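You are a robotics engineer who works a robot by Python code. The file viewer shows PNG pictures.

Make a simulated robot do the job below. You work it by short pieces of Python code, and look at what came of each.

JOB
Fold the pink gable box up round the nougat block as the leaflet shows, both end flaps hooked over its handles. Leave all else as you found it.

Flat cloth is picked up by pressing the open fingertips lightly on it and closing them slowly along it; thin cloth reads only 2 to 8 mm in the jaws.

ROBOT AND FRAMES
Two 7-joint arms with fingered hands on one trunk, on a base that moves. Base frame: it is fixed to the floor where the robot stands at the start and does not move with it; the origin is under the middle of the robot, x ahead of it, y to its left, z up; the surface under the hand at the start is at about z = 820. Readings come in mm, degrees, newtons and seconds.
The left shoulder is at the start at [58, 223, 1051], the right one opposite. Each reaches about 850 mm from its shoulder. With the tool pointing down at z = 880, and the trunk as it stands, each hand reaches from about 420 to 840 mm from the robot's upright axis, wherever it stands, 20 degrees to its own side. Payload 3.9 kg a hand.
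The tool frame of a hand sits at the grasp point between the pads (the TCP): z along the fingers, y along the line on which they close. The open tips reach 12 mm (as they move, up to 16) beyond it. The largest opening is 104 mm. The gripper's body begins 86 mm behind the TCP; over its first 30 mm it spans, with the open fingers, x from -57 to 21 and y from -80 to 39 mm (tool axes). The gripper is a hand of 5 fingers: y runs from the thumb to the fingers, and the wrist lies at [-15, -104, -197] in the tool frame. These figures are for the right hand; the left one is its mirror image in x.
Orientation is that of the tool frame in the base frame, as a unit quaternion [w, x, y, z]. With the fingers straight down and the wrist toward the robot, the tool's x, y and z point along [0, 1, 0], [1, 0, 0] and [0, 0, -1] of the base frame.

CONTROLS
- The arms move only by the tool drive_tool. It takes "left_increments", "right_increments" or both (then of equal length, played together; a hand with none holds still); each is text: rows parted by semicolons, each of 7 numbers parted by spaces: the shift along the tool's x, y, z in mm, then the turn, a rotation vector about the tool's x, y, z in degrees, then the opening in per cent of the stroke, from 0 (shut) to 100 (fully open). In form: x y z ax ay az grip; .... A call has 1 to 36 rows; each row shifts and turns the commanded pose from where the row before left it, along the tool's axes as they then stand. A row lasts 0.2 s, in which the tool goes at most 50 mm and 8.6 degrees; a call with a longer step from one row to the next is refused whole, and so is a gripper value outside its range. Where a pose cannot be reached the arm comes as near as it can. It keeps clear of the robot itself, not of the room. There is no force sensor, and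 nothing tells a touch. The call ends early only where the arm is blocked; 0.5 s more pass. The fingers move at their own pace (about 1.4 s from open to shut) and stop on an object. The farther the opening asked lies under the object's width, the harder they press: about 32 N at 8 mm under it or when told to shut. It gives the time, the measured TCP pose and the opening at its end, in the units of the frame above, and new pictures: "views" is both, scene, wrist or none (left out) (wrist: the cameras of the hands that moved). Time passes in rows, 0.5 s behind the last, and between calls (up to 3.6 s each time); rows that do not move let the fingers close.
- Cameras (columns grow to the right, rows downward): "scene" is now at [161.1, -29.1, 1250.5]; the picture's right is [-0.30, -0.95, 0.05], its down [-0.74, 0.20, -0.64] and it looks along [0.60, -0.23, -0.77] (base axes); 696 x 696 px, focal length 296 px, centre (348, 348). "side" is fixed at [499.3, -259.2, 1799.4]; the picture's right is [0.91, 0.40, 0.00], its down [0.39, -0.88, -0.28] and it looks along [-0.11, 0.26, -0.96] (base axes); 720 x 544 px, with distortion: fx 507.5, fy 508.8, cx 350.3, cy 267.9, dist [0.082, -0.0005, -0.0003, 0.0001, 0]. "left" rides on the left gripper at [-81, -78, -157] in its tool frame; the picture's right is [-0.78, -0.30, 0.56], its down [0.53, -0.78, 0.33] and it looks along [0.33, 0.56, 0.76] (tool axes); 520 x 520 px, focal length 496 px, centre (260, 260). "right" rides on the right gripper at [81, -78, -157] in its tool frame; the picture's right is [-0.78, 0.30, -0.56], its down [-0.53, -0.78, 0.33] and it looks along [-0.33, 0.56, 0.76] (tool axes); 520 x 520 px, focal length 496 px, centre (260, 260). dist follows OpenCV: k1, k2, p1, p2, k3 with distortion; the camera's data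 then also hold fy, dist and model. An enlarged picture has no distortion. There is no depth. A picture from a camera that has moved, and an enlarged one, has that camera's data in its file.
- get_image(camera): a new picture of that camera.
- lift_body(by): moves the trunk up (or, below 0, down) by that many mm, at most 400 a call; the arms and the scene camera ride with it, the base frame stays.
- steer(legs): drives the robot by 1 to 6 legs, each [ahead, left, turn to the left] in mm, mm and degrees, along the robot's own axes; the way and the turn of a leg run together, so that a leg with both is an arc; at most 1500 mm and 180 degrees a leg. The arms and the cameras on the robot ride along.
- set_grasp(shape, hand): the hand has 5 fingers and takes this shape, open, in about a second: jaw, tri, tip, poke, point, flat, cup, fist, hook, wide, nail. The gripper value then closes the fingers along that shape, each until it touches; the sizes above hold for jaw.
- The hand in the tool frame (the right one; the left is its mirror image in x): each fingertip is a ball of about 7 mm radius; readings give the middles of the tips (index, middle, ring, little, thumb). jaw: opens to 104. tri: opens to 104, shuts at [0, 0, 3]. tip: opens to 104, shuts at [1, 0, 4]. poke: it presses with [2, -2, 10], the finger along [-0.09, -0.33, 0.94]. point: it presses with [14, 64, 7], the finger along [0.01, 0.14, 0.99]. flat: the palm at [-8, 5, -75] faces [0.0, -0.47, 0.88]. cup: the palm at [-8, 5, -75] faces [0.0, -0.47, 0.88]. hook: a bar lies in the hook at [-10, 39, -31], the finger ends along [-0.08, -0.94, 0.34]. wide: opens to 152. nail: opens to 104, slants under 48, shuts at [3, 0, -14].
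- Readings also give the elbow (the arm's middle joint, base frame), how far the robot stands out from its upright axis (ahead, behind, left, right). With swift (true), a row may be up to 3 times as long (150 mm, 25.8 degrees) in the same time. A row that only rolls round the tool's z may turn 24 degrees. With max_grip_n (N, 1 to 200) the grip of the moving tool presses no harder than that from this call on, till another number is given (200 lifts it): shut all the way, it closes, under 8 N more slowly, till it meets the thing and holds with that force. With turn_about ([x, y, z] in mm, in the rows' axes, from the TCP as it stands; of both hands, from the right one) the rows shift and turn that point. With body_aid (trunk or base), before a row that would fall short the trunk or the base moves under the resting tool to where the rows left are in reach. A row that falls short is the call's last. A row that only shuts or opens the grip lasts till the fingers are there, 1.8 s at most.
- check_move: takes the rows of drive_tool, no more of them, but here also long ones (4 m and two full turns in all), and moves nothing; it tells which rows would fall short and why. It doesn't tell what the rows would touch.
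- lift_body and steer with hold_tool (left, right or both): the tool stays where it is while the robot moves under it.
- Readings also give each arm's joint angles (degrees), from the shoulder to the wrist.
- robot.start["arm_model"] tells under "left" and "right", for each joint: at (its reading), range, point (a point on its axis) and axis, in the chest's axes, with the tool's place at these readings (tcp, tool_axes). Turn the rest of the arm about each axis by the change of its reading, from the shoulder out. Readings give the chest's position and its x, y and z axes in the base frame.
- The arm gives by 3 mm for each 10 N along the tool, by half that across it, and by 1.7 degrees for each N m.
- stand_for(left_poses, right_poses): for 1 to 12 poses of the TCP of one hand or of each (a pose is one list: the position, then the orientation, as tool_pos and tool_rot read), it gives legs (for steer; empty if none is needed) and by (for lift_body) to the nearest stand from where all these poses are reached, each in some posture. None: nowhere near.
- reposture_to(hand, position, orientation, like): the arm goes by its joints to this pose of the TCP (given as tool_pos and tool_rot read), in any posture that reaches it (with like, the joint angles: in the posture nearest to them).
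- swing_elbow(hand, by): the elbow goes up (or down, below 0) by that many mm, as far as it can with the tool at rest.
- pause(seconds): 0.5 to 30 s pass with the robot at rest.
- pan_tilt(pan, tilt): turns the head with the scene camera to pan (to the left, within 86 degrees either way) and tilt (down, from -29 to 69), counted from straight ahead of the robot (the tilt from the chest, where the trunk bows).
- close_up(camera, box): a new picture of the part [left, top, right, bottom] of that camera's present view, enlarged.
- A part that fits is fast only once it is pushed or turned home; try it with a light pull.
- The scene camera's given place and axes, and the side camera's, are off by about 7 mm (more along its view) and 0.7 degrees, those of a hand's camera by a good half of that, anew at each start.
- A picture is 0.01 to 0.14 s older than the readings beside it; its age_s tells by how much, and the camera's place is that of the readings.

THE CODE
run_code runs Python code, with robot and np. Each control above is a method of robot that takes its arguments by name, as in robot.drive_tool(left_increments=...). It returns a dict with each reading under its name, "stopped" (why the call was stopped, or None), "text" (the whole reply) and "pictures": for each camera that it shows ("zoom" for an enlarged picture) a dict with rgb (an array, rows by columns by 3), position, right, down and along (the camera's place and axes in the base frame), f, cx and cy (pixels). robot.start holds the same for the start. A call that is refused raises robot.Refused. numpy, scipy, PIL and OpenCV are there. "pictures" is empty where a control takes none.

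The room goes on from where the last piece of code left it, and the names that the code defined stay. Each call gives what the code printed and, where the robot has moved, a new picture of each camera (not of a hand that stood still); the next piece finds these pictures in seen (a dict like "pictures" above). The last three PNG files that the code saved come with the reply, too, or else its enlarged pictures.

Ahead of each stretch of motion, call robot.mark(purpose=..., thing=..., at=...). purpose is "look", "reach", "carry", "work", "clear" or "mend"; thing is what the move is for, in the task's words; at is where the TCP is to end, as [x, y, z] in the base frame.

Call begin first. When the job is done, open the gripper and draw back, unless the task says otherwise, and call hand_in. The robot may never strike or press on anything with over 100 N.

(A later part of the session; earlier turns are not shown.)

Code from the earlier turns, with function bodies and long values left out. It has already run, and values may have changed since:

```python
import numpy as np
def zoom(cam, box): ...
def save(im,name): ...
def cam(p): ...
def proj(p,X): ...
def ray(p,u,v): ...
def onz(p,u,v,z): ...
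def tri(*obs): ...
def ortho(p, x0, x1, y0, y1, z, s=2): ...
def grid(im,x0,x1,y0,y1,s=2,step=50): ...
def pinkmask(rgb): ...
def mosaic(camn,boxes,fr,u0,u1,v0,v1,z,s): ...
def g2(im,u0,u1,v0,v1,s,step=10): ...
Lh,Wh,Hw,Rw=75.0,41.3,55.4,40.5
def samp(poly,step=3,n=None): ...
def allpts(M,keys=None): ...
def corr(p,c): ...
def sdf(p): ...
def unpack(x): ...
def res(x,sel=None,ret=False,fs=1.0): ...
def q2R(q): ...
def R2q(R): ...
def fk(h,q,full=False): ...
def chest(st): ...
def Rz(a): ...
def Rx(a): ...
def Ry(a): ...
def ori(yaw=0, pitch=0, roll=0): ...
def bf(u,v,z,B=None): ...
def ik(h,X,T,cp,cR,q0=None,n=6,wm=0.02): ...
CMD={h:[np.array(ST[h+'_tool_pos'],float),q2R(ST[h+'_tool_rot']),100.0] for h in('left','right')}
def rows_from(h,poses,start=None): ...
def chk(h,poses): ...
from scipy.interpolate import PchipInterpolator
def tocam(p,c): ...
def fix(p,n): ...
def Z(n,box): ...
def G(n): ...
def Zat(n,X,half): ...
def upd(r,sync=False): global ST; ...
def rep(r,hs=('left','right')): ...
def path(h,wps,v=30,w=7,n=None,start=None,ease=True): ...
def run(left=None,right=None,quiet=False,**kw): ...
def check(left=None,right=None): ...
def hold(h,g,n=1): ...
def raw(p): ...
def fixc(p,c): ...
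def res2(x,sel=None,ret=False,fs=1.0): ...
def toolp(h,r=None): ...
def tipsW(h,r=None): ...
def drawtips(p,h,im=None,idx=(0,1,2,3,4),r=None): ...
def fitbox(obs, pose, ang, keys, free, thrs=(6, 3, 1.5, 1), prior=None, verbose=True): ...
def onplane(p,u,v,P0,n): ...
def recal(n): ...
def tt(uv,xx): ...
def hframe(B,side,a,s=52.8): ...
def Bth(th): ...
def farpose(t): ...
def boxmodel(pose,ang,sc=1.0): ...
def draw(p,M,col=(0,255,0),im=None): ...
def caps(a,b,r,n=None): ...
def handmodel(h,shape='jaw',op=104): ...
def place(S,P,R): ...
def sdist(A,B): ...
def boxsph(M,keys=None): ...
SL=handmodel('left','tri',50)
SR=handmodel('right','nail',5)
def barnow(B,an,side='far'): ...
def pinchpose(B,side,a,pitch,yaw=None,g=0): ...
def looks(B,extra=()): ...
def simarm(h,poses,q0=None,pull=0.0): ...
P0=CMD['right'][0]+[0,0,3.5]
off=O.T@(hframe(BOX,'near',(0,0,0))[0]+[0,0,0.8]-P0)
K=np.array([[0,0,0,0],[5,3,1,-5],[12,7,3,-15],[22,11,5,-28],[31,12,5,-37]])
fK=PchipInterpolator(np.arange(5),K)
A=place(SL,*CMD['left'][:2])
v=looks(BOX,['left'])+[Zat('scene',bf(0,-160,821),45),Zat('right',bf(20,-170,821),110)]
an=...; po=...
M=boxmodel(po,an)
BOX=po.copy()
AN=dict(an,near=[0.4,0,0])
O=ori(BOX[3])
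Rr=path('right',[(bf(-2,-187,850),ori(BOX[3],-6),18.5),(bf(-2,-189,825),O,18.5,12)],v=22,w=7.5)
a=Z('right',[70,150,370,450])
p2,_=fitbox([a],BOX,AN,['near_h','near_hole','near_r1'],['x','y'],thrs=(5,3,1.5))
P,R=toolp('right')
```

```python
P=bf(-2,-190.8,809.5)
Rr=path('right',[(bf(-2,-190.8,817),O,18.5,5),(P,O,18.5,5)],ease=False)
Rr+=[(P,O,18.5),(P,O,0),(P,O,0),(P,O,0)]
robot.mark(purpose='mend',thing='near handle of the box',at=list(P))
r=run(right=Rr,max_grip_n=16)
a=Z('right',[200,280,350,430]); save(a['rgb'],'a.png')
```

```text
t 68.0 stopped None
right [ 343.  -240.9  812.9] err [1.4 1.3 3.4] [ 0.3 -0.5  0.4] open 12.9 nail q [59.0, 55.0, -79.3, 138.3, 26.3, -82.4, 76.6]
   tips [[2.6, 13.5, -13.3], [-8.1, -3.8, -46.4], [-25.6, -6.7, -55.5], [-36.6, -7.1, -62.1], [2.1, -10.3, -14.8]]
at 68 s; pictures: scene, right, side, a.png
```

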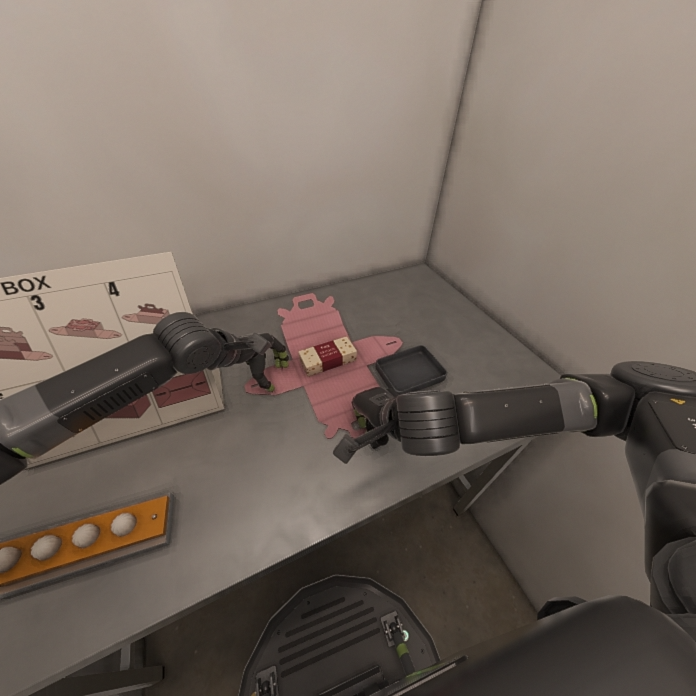

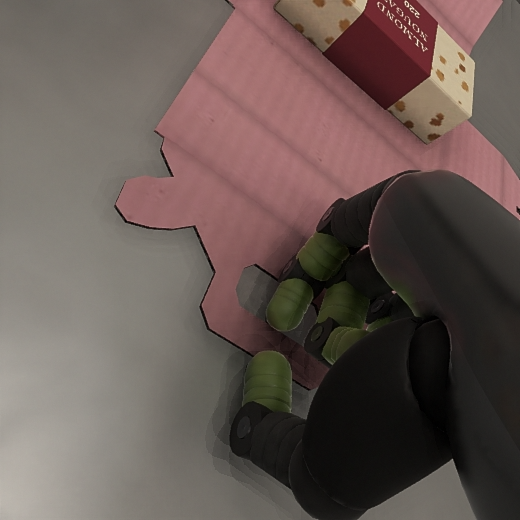

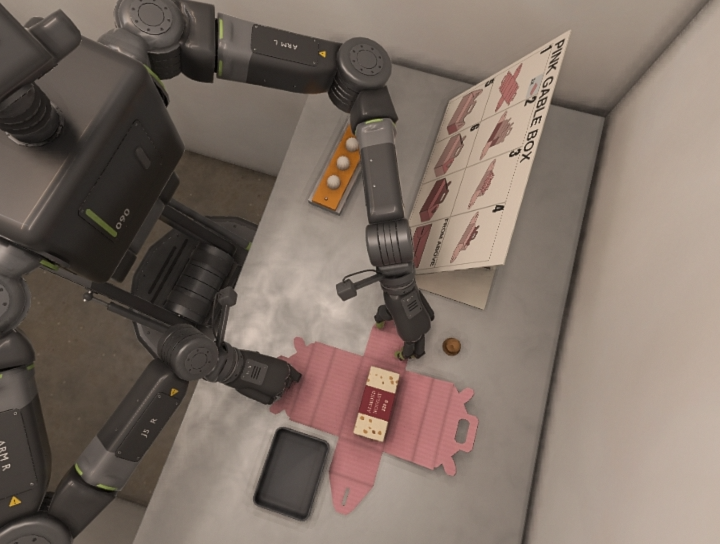

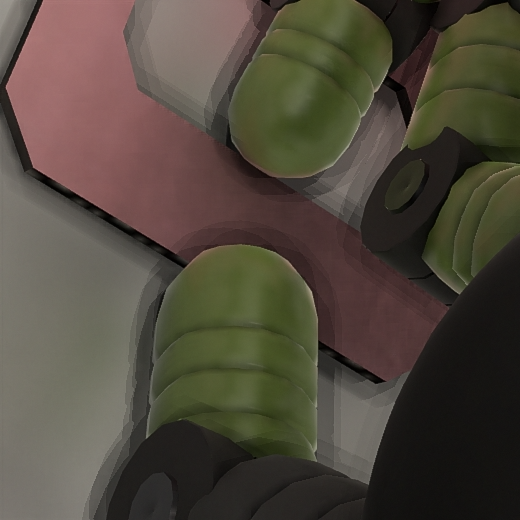

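```python
P0=CMD['right'][0]+[0,0,3]
hinge=bf(0,-Wh,821); evb=Rz(BOX[3])@[1,0,0]
edge0=hinge-141.6*evb; offe=O.T@(edge0-P0); print(offe.round(1))
def nearhook(phi,bias,pitch):
    e=hinge+(141.6+bias)*(-evb*np.cos(np.radians(phi))+np.array([0,0,np.sin(np.radians(phi))])); R=ori(BOX[3],pitch); return (e-R@offe,R,0)
Rr=[(P0,O,0)]+[nearhook(p,b,pt) for p,b,pt in [(1.2,0.2,0),(3,0.4,-1),(5.2,0.7,-3),(7.7,1,-5),(10,1.2,-7)]]
robot.mark(purpose='work',thing='near wall of the box',at=list(Rr[-1][0]))
r=run(right=Rr)
a=Z('right',[200,280,350,430]); save(a['rgb'],'a.png')
b=Zat('scene',bf(0,-150,830),45); save(b['rgb'],'b.png')
```

```text
[ 2.   7.9 -8.5]
t 69.8 stopped None
right [ 342.6 -240.3  837.3] err [ 1.   1.9 -1. ] [-0.  -0.1  0.3] open 10.8 nail q [64.7, 53.1, -74.9, 136.2, 42.3, -87.2, 72.7]
   tips [[4.0, 14.6, -15.3], [-7.6, -2.8, -56.6], [-25.1, -4.2, -64.5], [-37.4, -5.7, -70.0], [3.0, -9.0, -16.7]]
at 70 s; pictures: scene, right, side, a.png, b.png
```

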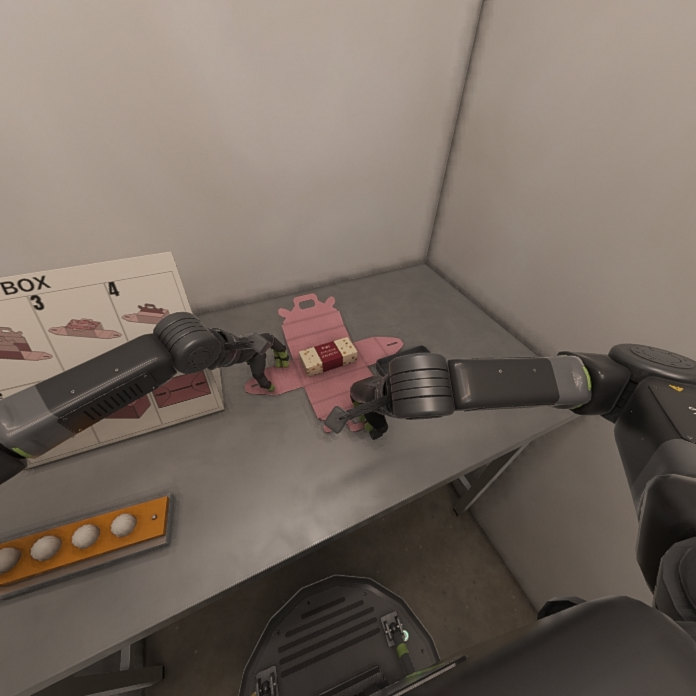

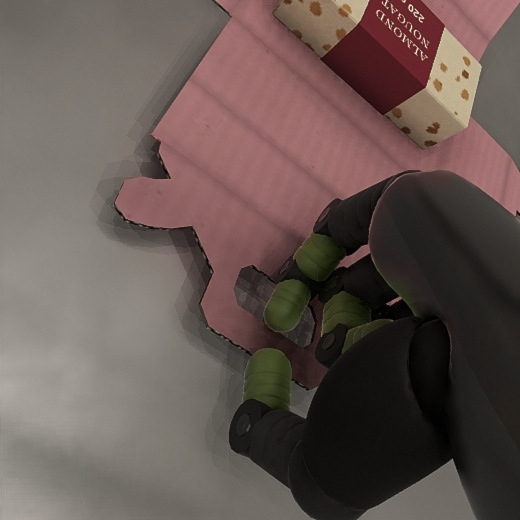

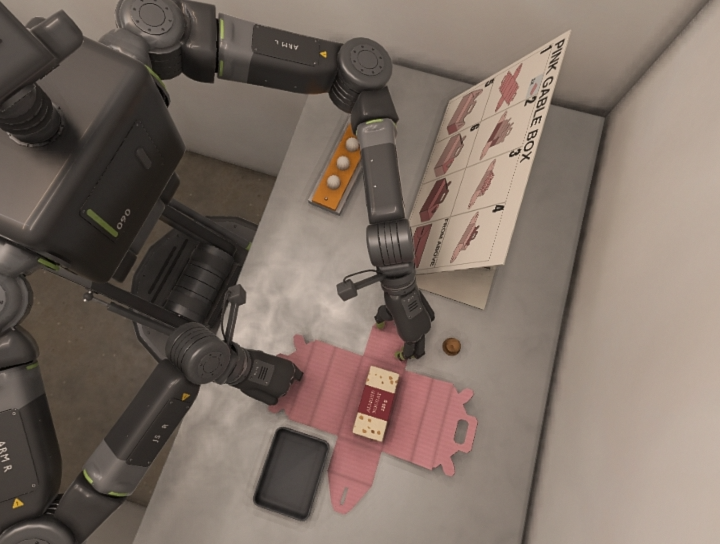

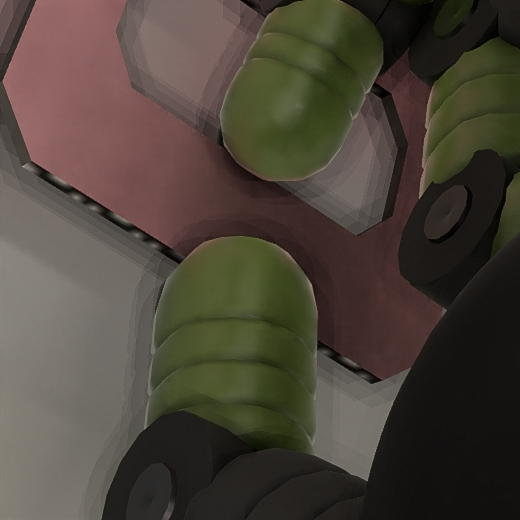

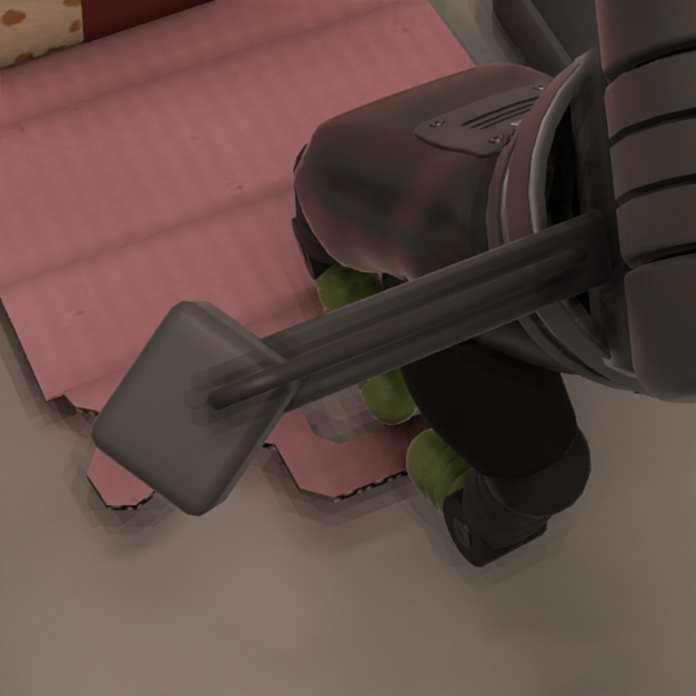

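```python
Rr=[nearhook(p,b,pt) for p,b,pt in [(12,1.3,-9),(16,1.5,-13),(21,1.8,-18),(26,2,-23),(31,2.2,-28),(36,2.4,-32),(40,2.5,-35),(42,2.5,-36)]]
A=place(SL,*CMD['left'][:2]); print(min(sdist(A,place(SR,*q[:2])) for q in Rr))
if check(right=Rr):
    robot.mark(purpose='work',thing='near wall of the box',at=list(Rr[-1][0]))
    r=run(right=Rr); print(r['right_elbow'])
    v=looks(BOX,['left'])
    po,an=fitbox(v,BOX,dict(AN,near=(39,4,1)),None,['x','y','th',('near',0),('near',1),('near',2)],thrs=(8,5,3,1.5))
    print(po,{k:np.round(x,1) for k,x in an.items()}); M=boxmodel(po,an)
    save(draw(v[4],M),'a.png')
```

```text
(51.5, 'cam', 'cam')
8 rows: ['every row is in reach']
t 71.8 stopped None
right [ 372.6 -236.6  914.9] err [ 0.1  2.3 -0.3] [-0.   0.2  0.2] open 10.8 nail q [81.2, 40.9, -69.7, 108.1, 82.8, -103.2, 58.3]
   tips [[2.1, 14.1, -13.9], [-8.1, -2.3, -58.2], [-25.1, -4.2, -64.5], [-37.1, -4.6, -70.7], [2.7, -9.6, -16.7]]
[264.3, -504.9, 1070.9]
fit {'x': np.float64(-1.69), 'y': np.float64(-0.76), 'th': np.float64(-0.61), "('near', 0)": np.float64(-1.4), "('near', 1)": np.float64(1.0), "('near', 2)": np.float64(3.12)} [(410, 568, 0.76), (175, 175, 0.24), (119, 195, 0.4), (199, 201, 0.63), (286, 555, 0.64), (71, 191, 0.69)]
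[ 529.42874447 -220.68837374  821.25637284    5.50455965] {'far': array([14.3, 19.6,  3.1]), 'near': array([37.6,  5. ,  4.1]), 'left': array([0., 0.]), 'right': array([0., 0.])}
at 72 s; pictures: scene, right, side, a.png
```

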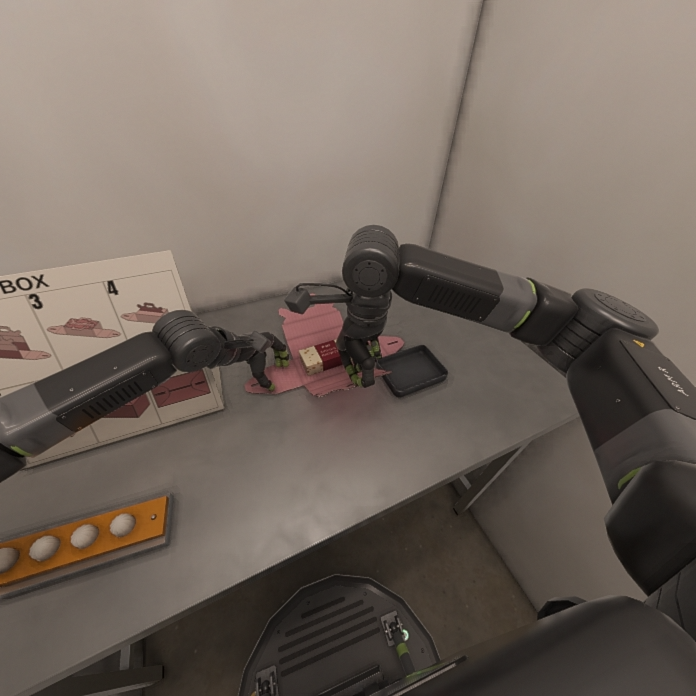

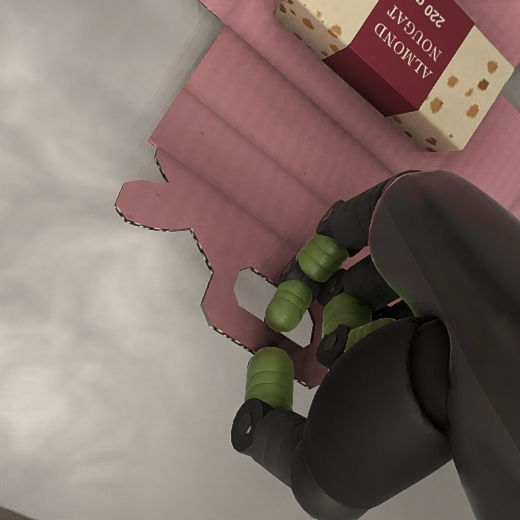

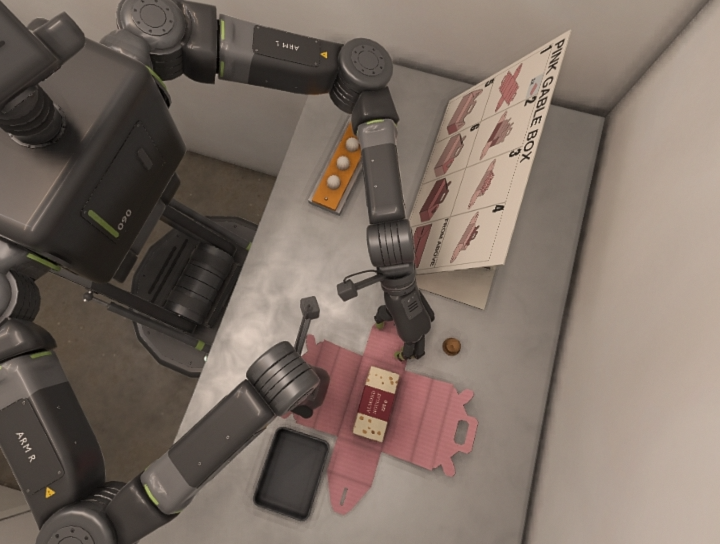

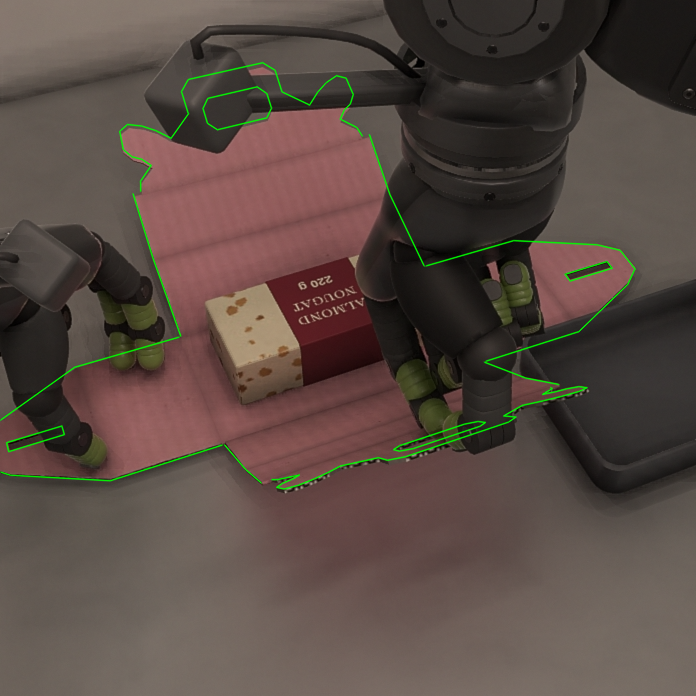

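```python
BOX=po.copy(); AN=an
robot.mark(purpose='clear',thing='near handle of the box',at=list(CMD['right'][0]))
r=robot.set_grasp(shape='wide',hand='right'); upd(r); CMD['right'][2]=100; rep(r,['right'])
v=looks(BOX,['left'])+[Zat('scene',bf(0,-150,840),45)]
po,an=fitbox(v,BOX,dict(AN,near=(15,2,1)),None,['x','y','th',('near',0),('near',1),('near',2),('far',0),('far',1)],thrs=(8,5,3,1.5))
print(po,{k:np.round(x,1) for k,x in an.items()}); M=boxmodel(po,an)
save(draw(v[4],M),'a.png')
```

```text
t 72.7 stopped None
right [ 371.7 -238.3  915.4] err [-0.8  0.6  0.2] [-0.  -0.   0.1] open 147.0 wide q [81.2, 40.9, -69.7, 108.1, 82.7, -103.3, 58.3]
   tips [[5.1, 80.7, -13.4], [-11.7, 76.2, -10.0], [-28.6, 80.1, -14.0], [-46.5, 67.4, -27.8], [-0.1, -81.3, -12.3]]
fit {'x': np.float64(-0.03), 'y': np.float64(0.01), 'th': np.float64(0.04), "('near', 0)": np.float64(-9.34), "('near', 1)": np.float64(4.69), "('near', 2)": np.float64(10.74), "('far', 0)": np.float64(-0.5), "('far', 1)": np.float64(0.91)} [(389, 568, 0.61), (164, 164, 0.31), (92, 196, 0.28), (200, 201, 0.32), (248, 555, 0.68), (114, 191, 0.83), (31, 161, 0.51)]
[ 529.39693908 -220.67487862  821.25637284    5.54105452] {'far': array([13.8, 20.5,  3.1]), 'near': array([ 5.7,  6.7, 11.7]), 'left': array([0., 0.]), 'right': array([0., 0.])}
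at 73 s; pictures: scene, right, side, a.png
```

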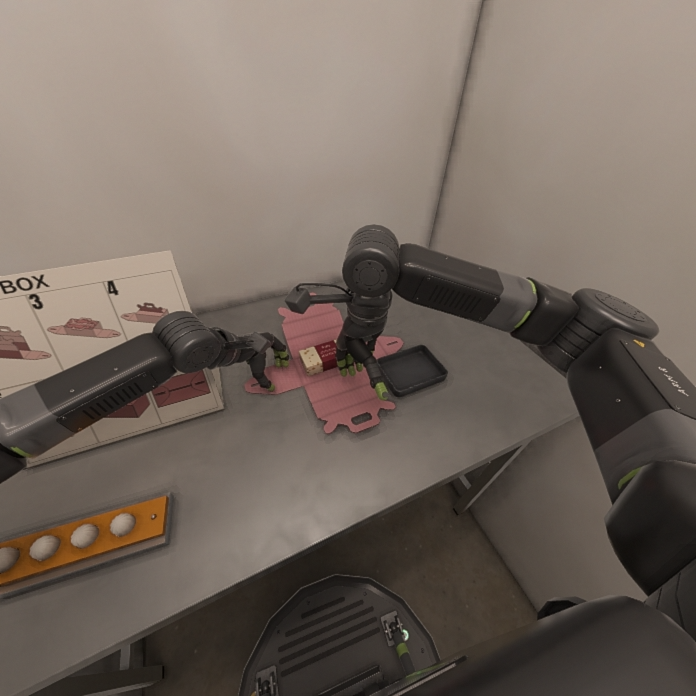

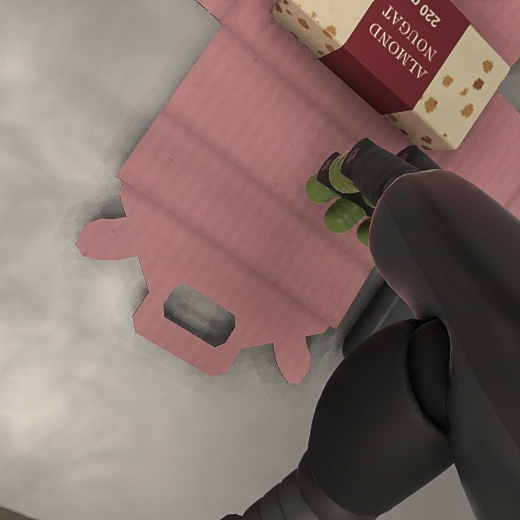

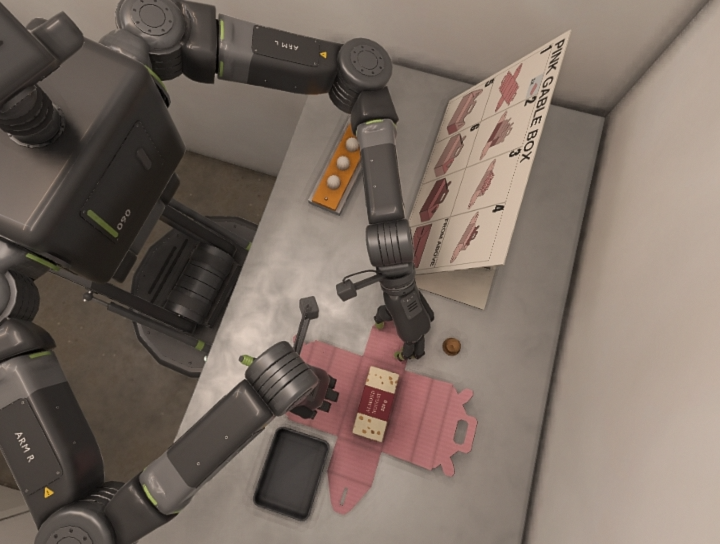

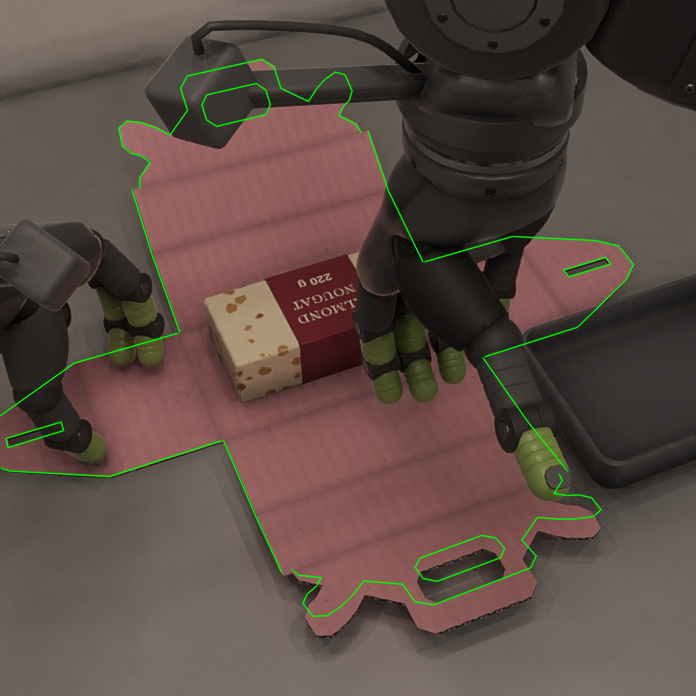

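```python
v=looks(BOX,['left','right'])+[Zat('scene',bf(0,-150,840),45)]
po,an=fitbox(v,BOX,dict(an,near=(8,1,0)),None,['x','y','th',('near',0),('near',1),('near',2),('far',0),('far',1)],thrs=(5,3,1.5),prior=[5,5,5,5,2,1,5,5])
print(po,{k:np.round(x,1) for k,x in an.items()}); M=boxmodel(po,an); print(M['near_h'][13].round(1),M['far_h'][13].round(1))
save(draw(v[4],M),'a.png'); save(draw(v[6],M),'b.png')
```

```text
fit {'x': np.float64(0.07), 'y': np.float64(0.04), 'th': np.float64(0.02), "('near', 0)": np.float64(-1.58), "('near', 1)": np.float64(1.41), "('near', 2)": np.float64(0.29), "('far', 0)": np.float64(-0.2), "('far', 1)": np.float64(0.38)} [(392, 568, 0.62), (164, 164, 0.27), (95, 196, 0.24), (199, 201, 0.31), (341, 555, 0.6), (113, 192, 0.84), (129, 228, 0.81), (123, 161, 0.24)]
[ 529.50001673 -220.64879478  821.25637284    5.52471608] {'far': array([13.6, 20.9,  3.1]), 'near': array([6.4, 2.4, 0.3]), 'left': array([0., 0.]), 'right': array([0., 0.])}
[ 332.7 -216.   843.2] [ 702.3 -180.2  893.7]
at 73 s; pictures: a.png, b.png
```

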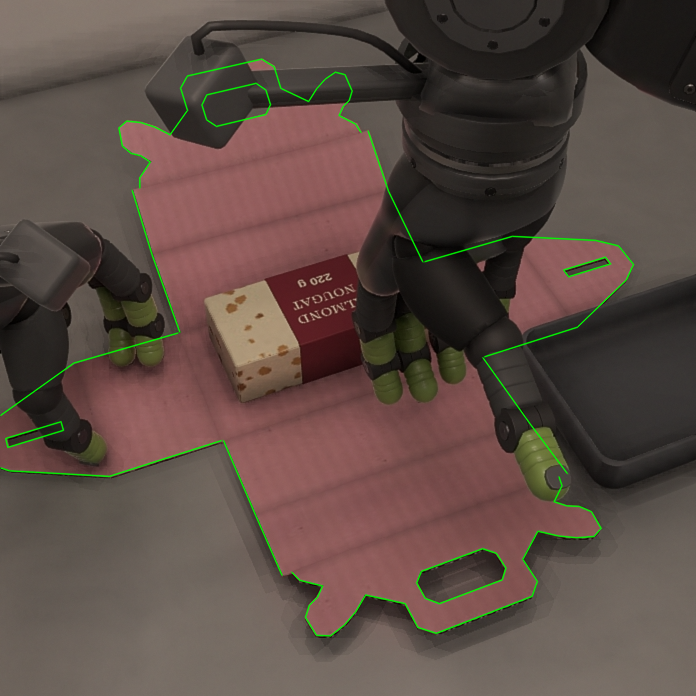

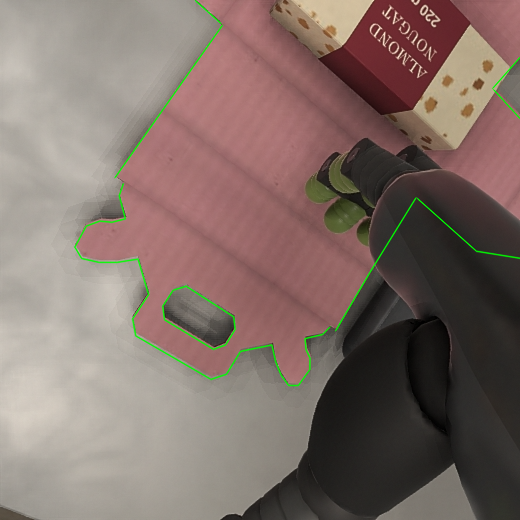

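```python
BOX=po.copy(); AN=an
def chain2(a):
    A=np.radians(np.cumsum(a)); d=[np.array([np.cos(x),np.sin(x)]) for x in A]
    base=np.array([Wh,820.5])+Hw*d[0]+Rw*d[1]; return base,d[2],np.array([d[2][1],-d[2][0]])   # (outward, z); outer normal
def tippose(u,v,z,tip,yaw,pitch,roll,g):
    R=ori(BOX[3]+yaw,pitch,roll); return (bf(u,v,z)-R@np.array(tip,float),R,g)
TH=(0,-59,2); W=[]
def edgeC(a,d,sig):
    b,e,n=chain2(a); E=b+59.8*e; s=np.radians(sig)
    return np.array([-E[0],E[1]])+d*np.array([np.sin(s),-np.cos(s)])-9.3*np.array([np.cos(s),np.sin(s)])
def faceC(a,s,st):
    b,e,n=chain2(a); C=b+s*e+st*n; return np.array([-C[0],C[1]])
stages=[(np.array([-213,850]),16,12,0),(np.array([-207,832]),16,14,0),(np.array([-199,832]),16,14,0),
 (edgeC((13,13,6),8,20)+[2,0],12,13,3),(edgeC((21,22,10),9,17)+[2,0],7,10,7),(edgeC((30,33,12),11,12)+[1,0],3,5,10),
 (faceC((38,49,14),46,9.3),0,0,12),(faceC((55,46,10),40,7),0,0,12),(faceC((80,42,8),37,5),0,0,10),(faceC((104,39,6),37,5),0,0,6)]
W=[tippose(-3,C[0],C[1],TH,yw,pt,rl,68) for C,yw,pt,rl in stages]
for (C,*_),w in zip(stages,W): print(C.round(),w[0].round())
SRw=handmodel('right','jaw',104); A=place(SL,*CMD['left'][:2])
app=path('right',[(W[0][0]+[8,0,25],ori(BOX[3]+10,2),70),W[0],(*W[1],10),(*W[2],8)],v=25,w=8)
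print([sdist(A,place(SRw,*q[:2]))[0] for q in app+W])
check(right=app+W[3:]); print(simarm('right',app)[-1])
```

```text
[-213  850] [ 371. -223.  864.]
[-207  832] [ 377. -223.  848.]
[-199  832] [ 385. -222.  848.]
[-186.  872.] [ 399. -225.  887.]
[-163.  904.] [ 424. -228.  917.]
[-129.  929.] [ 460. -229.  936.]
[-87. 942.] [ 502. -227.  944.]
[-58. 945.] [ 531. -224.  947.]
[-10. 941.] [ 579. -219.  943.]
[ 34. 922.] [ 622. -215.  924.]
[56.2, 65.9, 76.9, 81.6, 83.0, 87.6, 98.6, 106.1, 111.6, 111.4, 109.8, 102.7, 112.0, 109.8, 96.1, 98.8, 94.7, 89.3, 90.8, 93.0, 91.1]
18 rows: ['every row is in reach']
(array([ 60.,  60., -77., 137.,  21., -63.,  65.]), array([ 157., -579., 1019.]), array([ 251., -291., 1014.]))
at 73 s; pictures: scene, side
```

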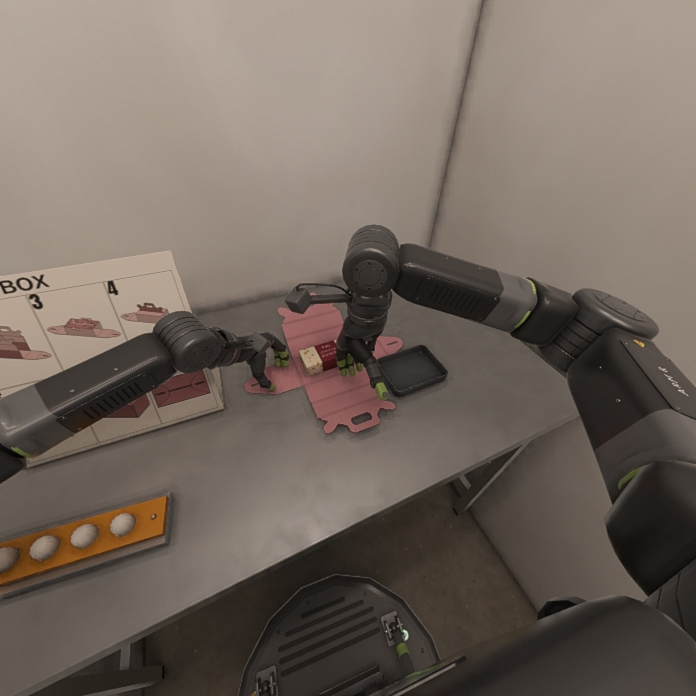

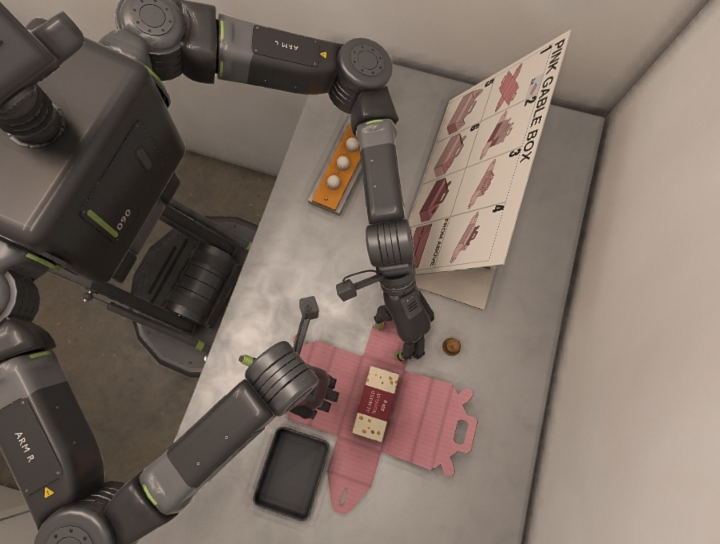

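```python
app=path('right',[(W[0][0]+[8,0,25],ori(BOX[3]+10,2),68),W[0],(*W[1],10)],v=25,w=8)
robot.mark(purpose='reach',thing='near handle of the box',at=list(W[2][0]))
r=run(right=app)
T=tipsW('right'); print([ (Rz(-BOX[3])@(t-bf(0,0,0))).round(1) for t in T])
b=Zat('scene',bf(0,-190,840),30); save(drawtips(b,'right',draw(b,M),idx=(0,4)),'a.png')
```

```text
t 75.3 stopped None
right [ 377.1 -220.6  850.3] err [0.5 2.1 2.1] [ 0.2 -0.1  0.2] open 102.7 wide q [58.9, 59.8, -76.8, 138.6, 19.6, -64.1, 65.6]
   tips [[6.0, 54.2, 3.6], [-11.7, 58.1, 4.3], [-27.1, 59.8, 0.7], [-42.3, 56.6, -20.0], [-0.1, -60.3, 1.6]]
[array([-102. ,   35.3,  860.1]), array([-93.3,  19.5, 860.3]), array([-88.3,   4.9, 864.2]), array([-91.9, -12.1, 883.4]), array([-207.4,   -1.5,  834. ])]
at 75 s; pictures: scene, right, side, a.png
```

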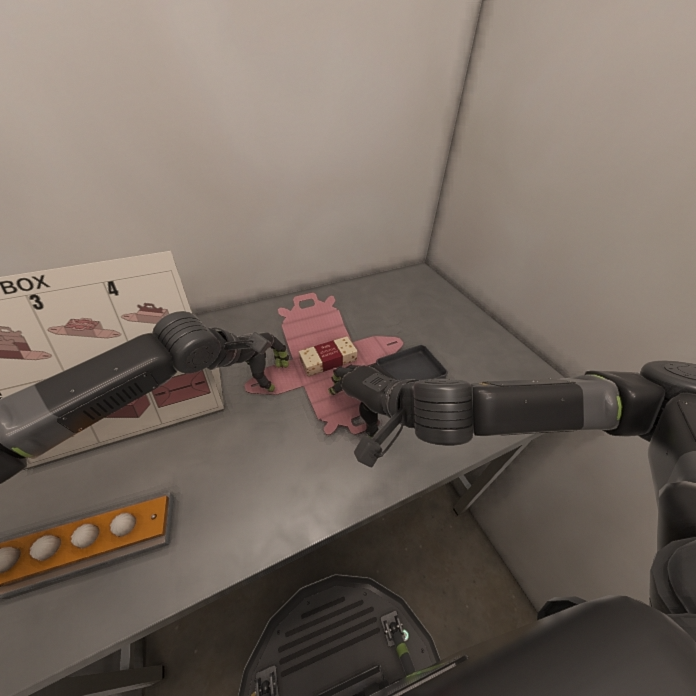

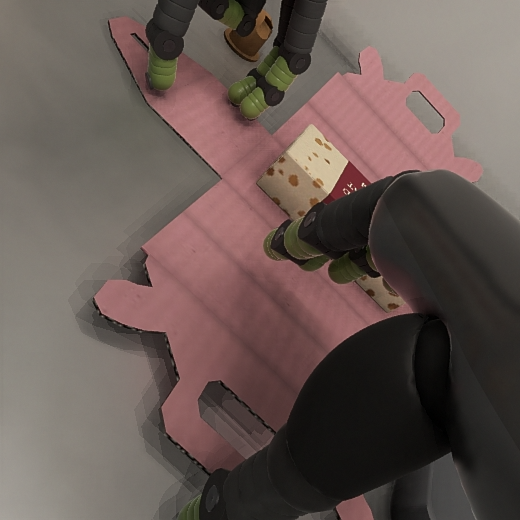

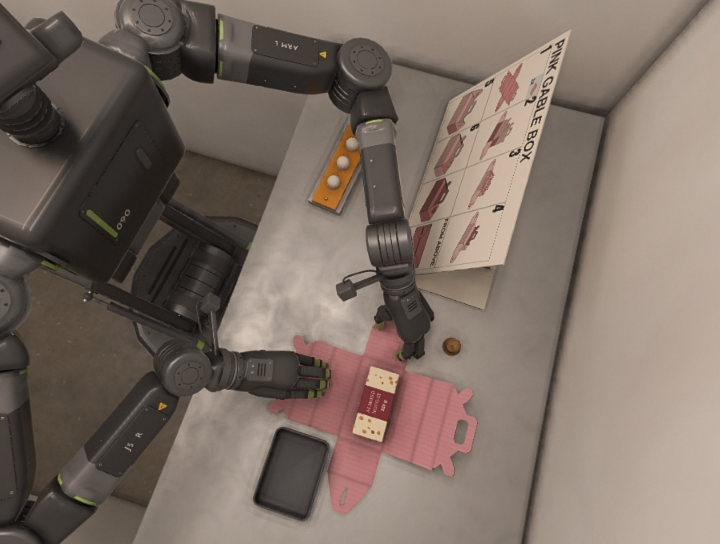

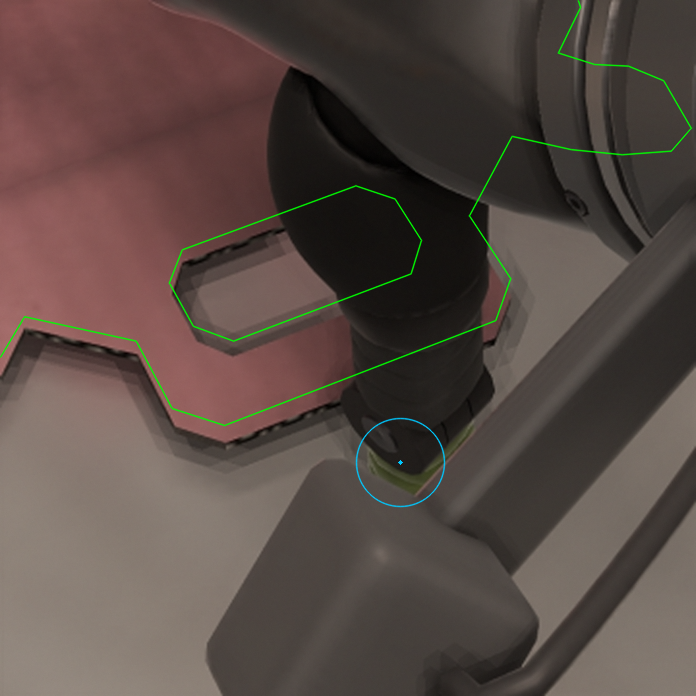

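```python
v=[Zat('side',bf(0,0,840),125),Zat('side',bf(0,90,870),60),Zat('scene',bf(0,-30,850),85),Zat('scene',bf(30,-160,835),40),Z('right',[70,220,330,480])]
po,an=fitbox(v,BOX,dict(AN,near=(4.5,2,0)),None,['x','y','th',('near',0),('near',1),('near',2),('far',0),('far',1)],thrs=(5,3,1.5),prior=[2,2,2,5,2,1,5,5])
print(po,{k:np.round(x,1) for k,x in an.items()}); M=boxmodel(po,an); print(M['near_h'][13].round(1),M['far_h'][13].round(1))
save(draw(v[3],M),'a.png'); save(draw(v[4],M),'b.png')
```

```text
fit {'x': np.float64(-0.04), 'y': np.float64(-0.03), 'th': np.float64(0.03), "('near', 0)": np.float64(1.57), "('near', 1)": np.float64(-0.83), "('near', 2)": np.float64(-0.77), "('far', 0)": np.float64(1.18), "('far', 1)": np.float64(-1.68)} [(420, 568, 0.62), (200, 201, 0.34), (404, 555, 0.6), (79, 135, 0.31), (63, 84, 0.38)]
[ 529.45690206 -220.68243728  821.25637284    5.55200333] {'far': array([14.8, 19.2,  3.1]), 'near': array([ 6.1,  1.2, -0.8]), 'left': array([0., 0.]), 'right': array([0., 0.])}
[ 332.1 -216.2  838.9] [ 702.5 -180.2  894.1]
at 75 s; pictures: a.png, b.png
```

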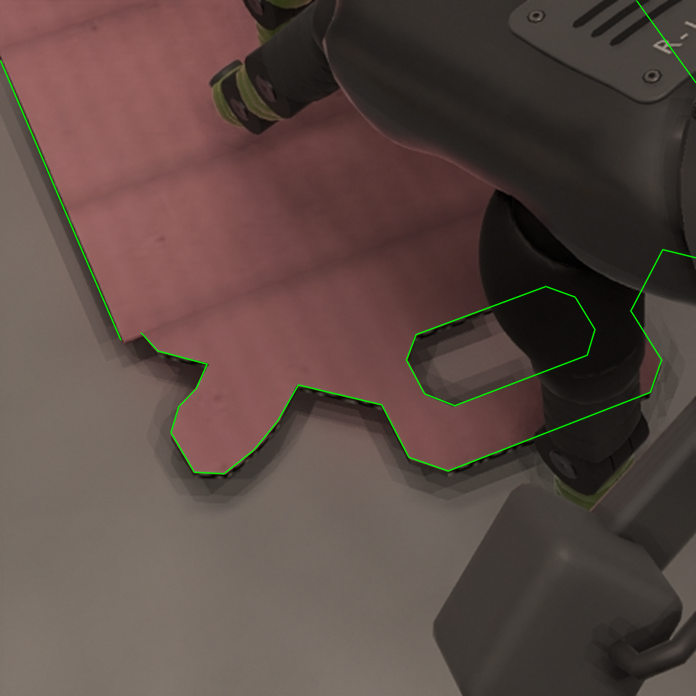

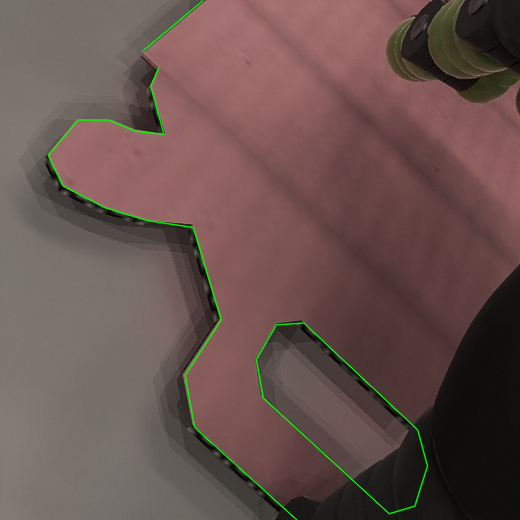

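```python
BOX=po.copy(); AN=an
TH=(0,-60.3,1.6)
st=[(np.array([-206,829.5]),16,14,0),(np.array([-201,829.5]),16,14,0),(edgeC((8,6,2),6,21)+[2,-1],15,14,1),
 (edgeC((14,14,6),7,20)+[2,-2],12,13,3),(edgeC((21,23,10),8,17)+[2,-2],7,11,5),(edgeC((30,33,12),10,13)+[1,-2],3,7,6)]
W=[tippose(-3,C[0],C[1],TH,yw,pt,rl,68) for C,yw,pt,rl in st]
print([s[0].round().tolist() for s in st])
Rr=[W[0],W[1]]+path('right',[(*W[2],8),(*W[3],12),(*W[4],15),(*W[5],16)],start=W[1])
if check(right=Rr):
    robot.mark(purpose='work',thing='near wall of the box',at=list(Rr[-1][0]))
    r=run(right=Rr)
    v=looks(BOX,['left','right'])
    po,an=fitbox(v,BOX,dict(AN,near=(30,33,12)),None,['x','y','th',('near',0),('near',1),('near',2)],thrs=(8,5,3,1.5))
    print(po,{k:np.round(x,1) for k,x in an.items()}); M=boxmodel(po,an)
    save(drawtips(v[4],'right',draw(v[4],M),idx=(4,)),'a.png')
```

```text
[[-206.0, 830.0], [-201.0, 830.0], [-197.0, 845.0], [-185.0, 875.0], [-162.0, 904.0], [-129.0, 928.0]]
13 rows: ['every row is in reach']
t 78.3 stopped None
right [ 459.9 -225.8  938.3] err [-0.6  2.4  1.2] [0.1 0.  0.1] open 93.4 wide q [76.6, 51.2, -68.9, 123.5, 48.1, -75.7, 64.5]
   tips [[6.0, 54.2, 3.6], [-11.7, 58.1, 4.3], [-27.1, 59.8, 0.7], [-42.3, 56.6, -20.0], [0.3, -56.5, 2.2]]
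fit {'x': np.float64(0.73), 'y': np.float64(-0.16), 'th': np.float64(0.35), "('near', 0)": np.float64(8.88), "('near', 1)": np.float64(-6.91), "('near', 2)": np.float64(-5.06)} [(422, 568, 0.62), (168, 179, 0.37), (125, 192, 0.33), (199, 201, 0.33), (339, 555, 0.72), (116, 193, 0.91), (283, 473, 0.61)]
[ 530.18426236 -220.84304424  821.25637284    5.90500942] {'far': array([14.8, 19.2,  3.1]), 'near': array([38.9, 26.1,  6.9]), 'left': array([0., 0.]), 'right': array([0., 0.])}
at 79 s; pictures: scene, right, side, a.png
```

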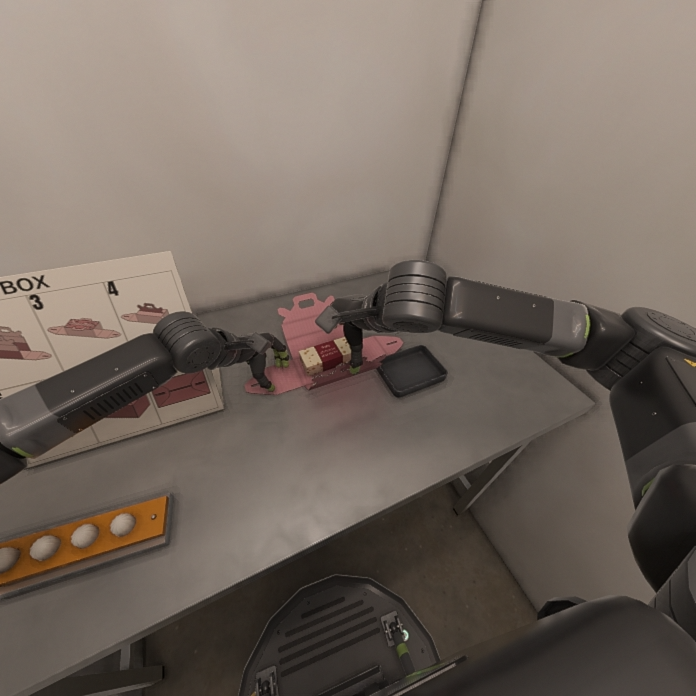

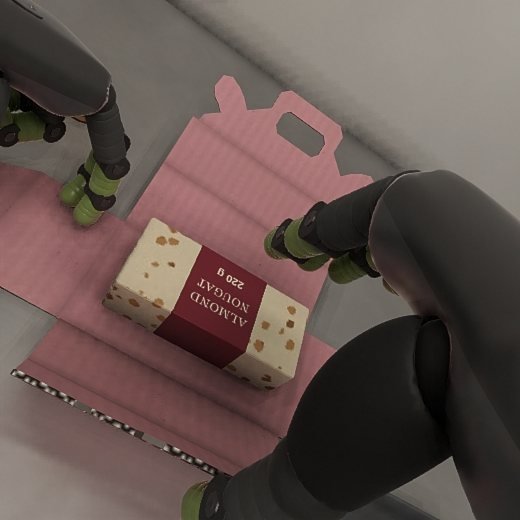

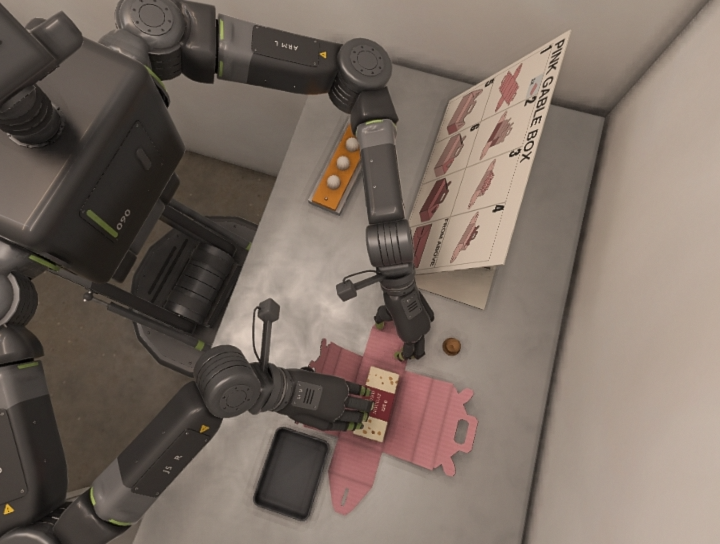

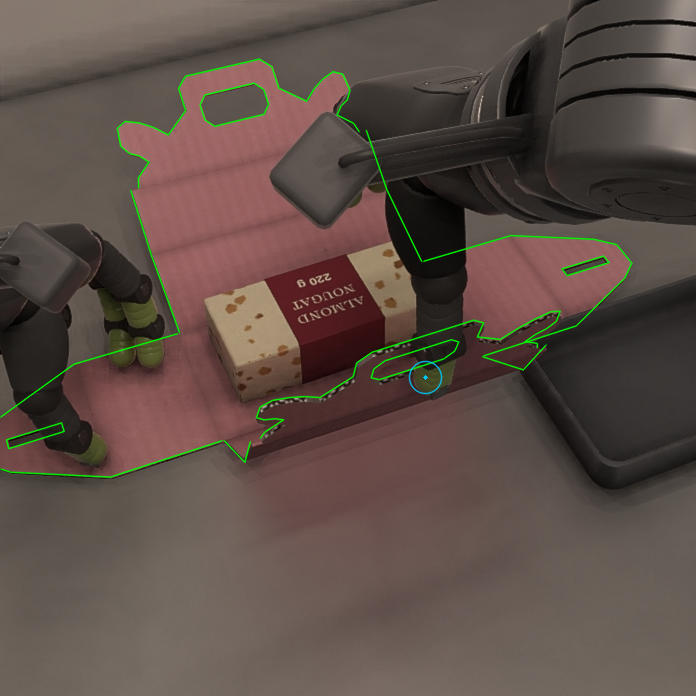

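```python
BOX=po.copy(); AN=an
TH=(0,-58,2)
st=[(faceC((39,38,10),39,7)+[0,-1],1,4,8),(faceC((40,50,13),38,6)+[0,-1],0,1,10),(faceC((56,47,10),37,5)+[0,-1],0,0,10),(faceC((80,42,8),36,5)+[0,-1],0,0,8),(faceC((103,39,6),36,5)+[0,-1],0,0,5)]
W=[tippose(-3,C[0],C[1],TH,yw,pt,rl,68) for C,yw,pt,rl in st]
print([s[0].round().tolist() for s in st])
Rr=path('right',W,v=13)
A=place(SL,*CMD['left'][:2]); print(min(sdist(A,place(SRw,*q[:2])) for q in Rr), sdist(boxsph(M,['far_h','far_r1']),place(SRw,*Rr[-1][:2])))
if check(right=Rr):
    robot.mark(purpose='work',thing='near wall and roof of the box',at=list(Rr[-1][0]))
    r=run(right=Rr)
    v=looks(BOX,['left','right'])
    po,an=fitbox(v,BOX,dict(AN,near=(103,39,6)),None,['x','y','th',('near',0),('near',1),('near',2)],thrs=(12,8,5,3,1.5))
    print(po,{k:np.round(x,1) for k,x in an.items()}); M=boxmodel(po,an)
    save(drawtips(v[4],'right',draw(v[4],M),idx=(4,)),'a.png'); save(draw(v[5],M),'b.png')
```

```text
[[-102.0, 932.0], [-81.0, 934.0], [-53.0, 941.0], [-10.0, 939.0], [31.0, 922.0]]
(77.2, 'cam', 'cam') (27.3, 'far_h', 'fing')
14 rows: ['every row is in reach']
t 83.4 stopped None
right [ 620.2 -211.7  925.4] err [1.2 3.1 1.7] [-0.  -0.   0.3] open 92.5 wide q [83.0, 29.8, -70.6, 77.9, 56.6, -69.4, 42.7]
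   tips [[5.4, 55.2, 4.1], [-11.7, 58.1, 4.3], [-27.1, 59.8, 0.7], [-42.3, 56.6, -20.0], [0.8, -53.7, 2.4]]
fit {'x': np.float64(-0.1), 'y': np.float64(-0.0), 'th': np.float64(0.02), "('near', 0)": np.float64(12.46), "('near', 1)": np.float64(-12.3), "('near', 2)": np.float64(-12.28)} [(276, 568, 0.67), (120, 213, 0.51), (22, 40, 0.32), (184, 351, 0.47), (331, 555, 0.7), (129, 235, 0.92), (150, 239, 0.76)]
[ 530.08176455 -220.84626226  821.25637284    5.92676378] {'far': array([14.8, 19.2,  3.1]), 'near': array([115.5,  26.7,  -6.3]), 'left': array([0., 0.]), 'right': array([0., 0.])}
at 84 s; pictures: scene, right, side, a.png, b.png
```

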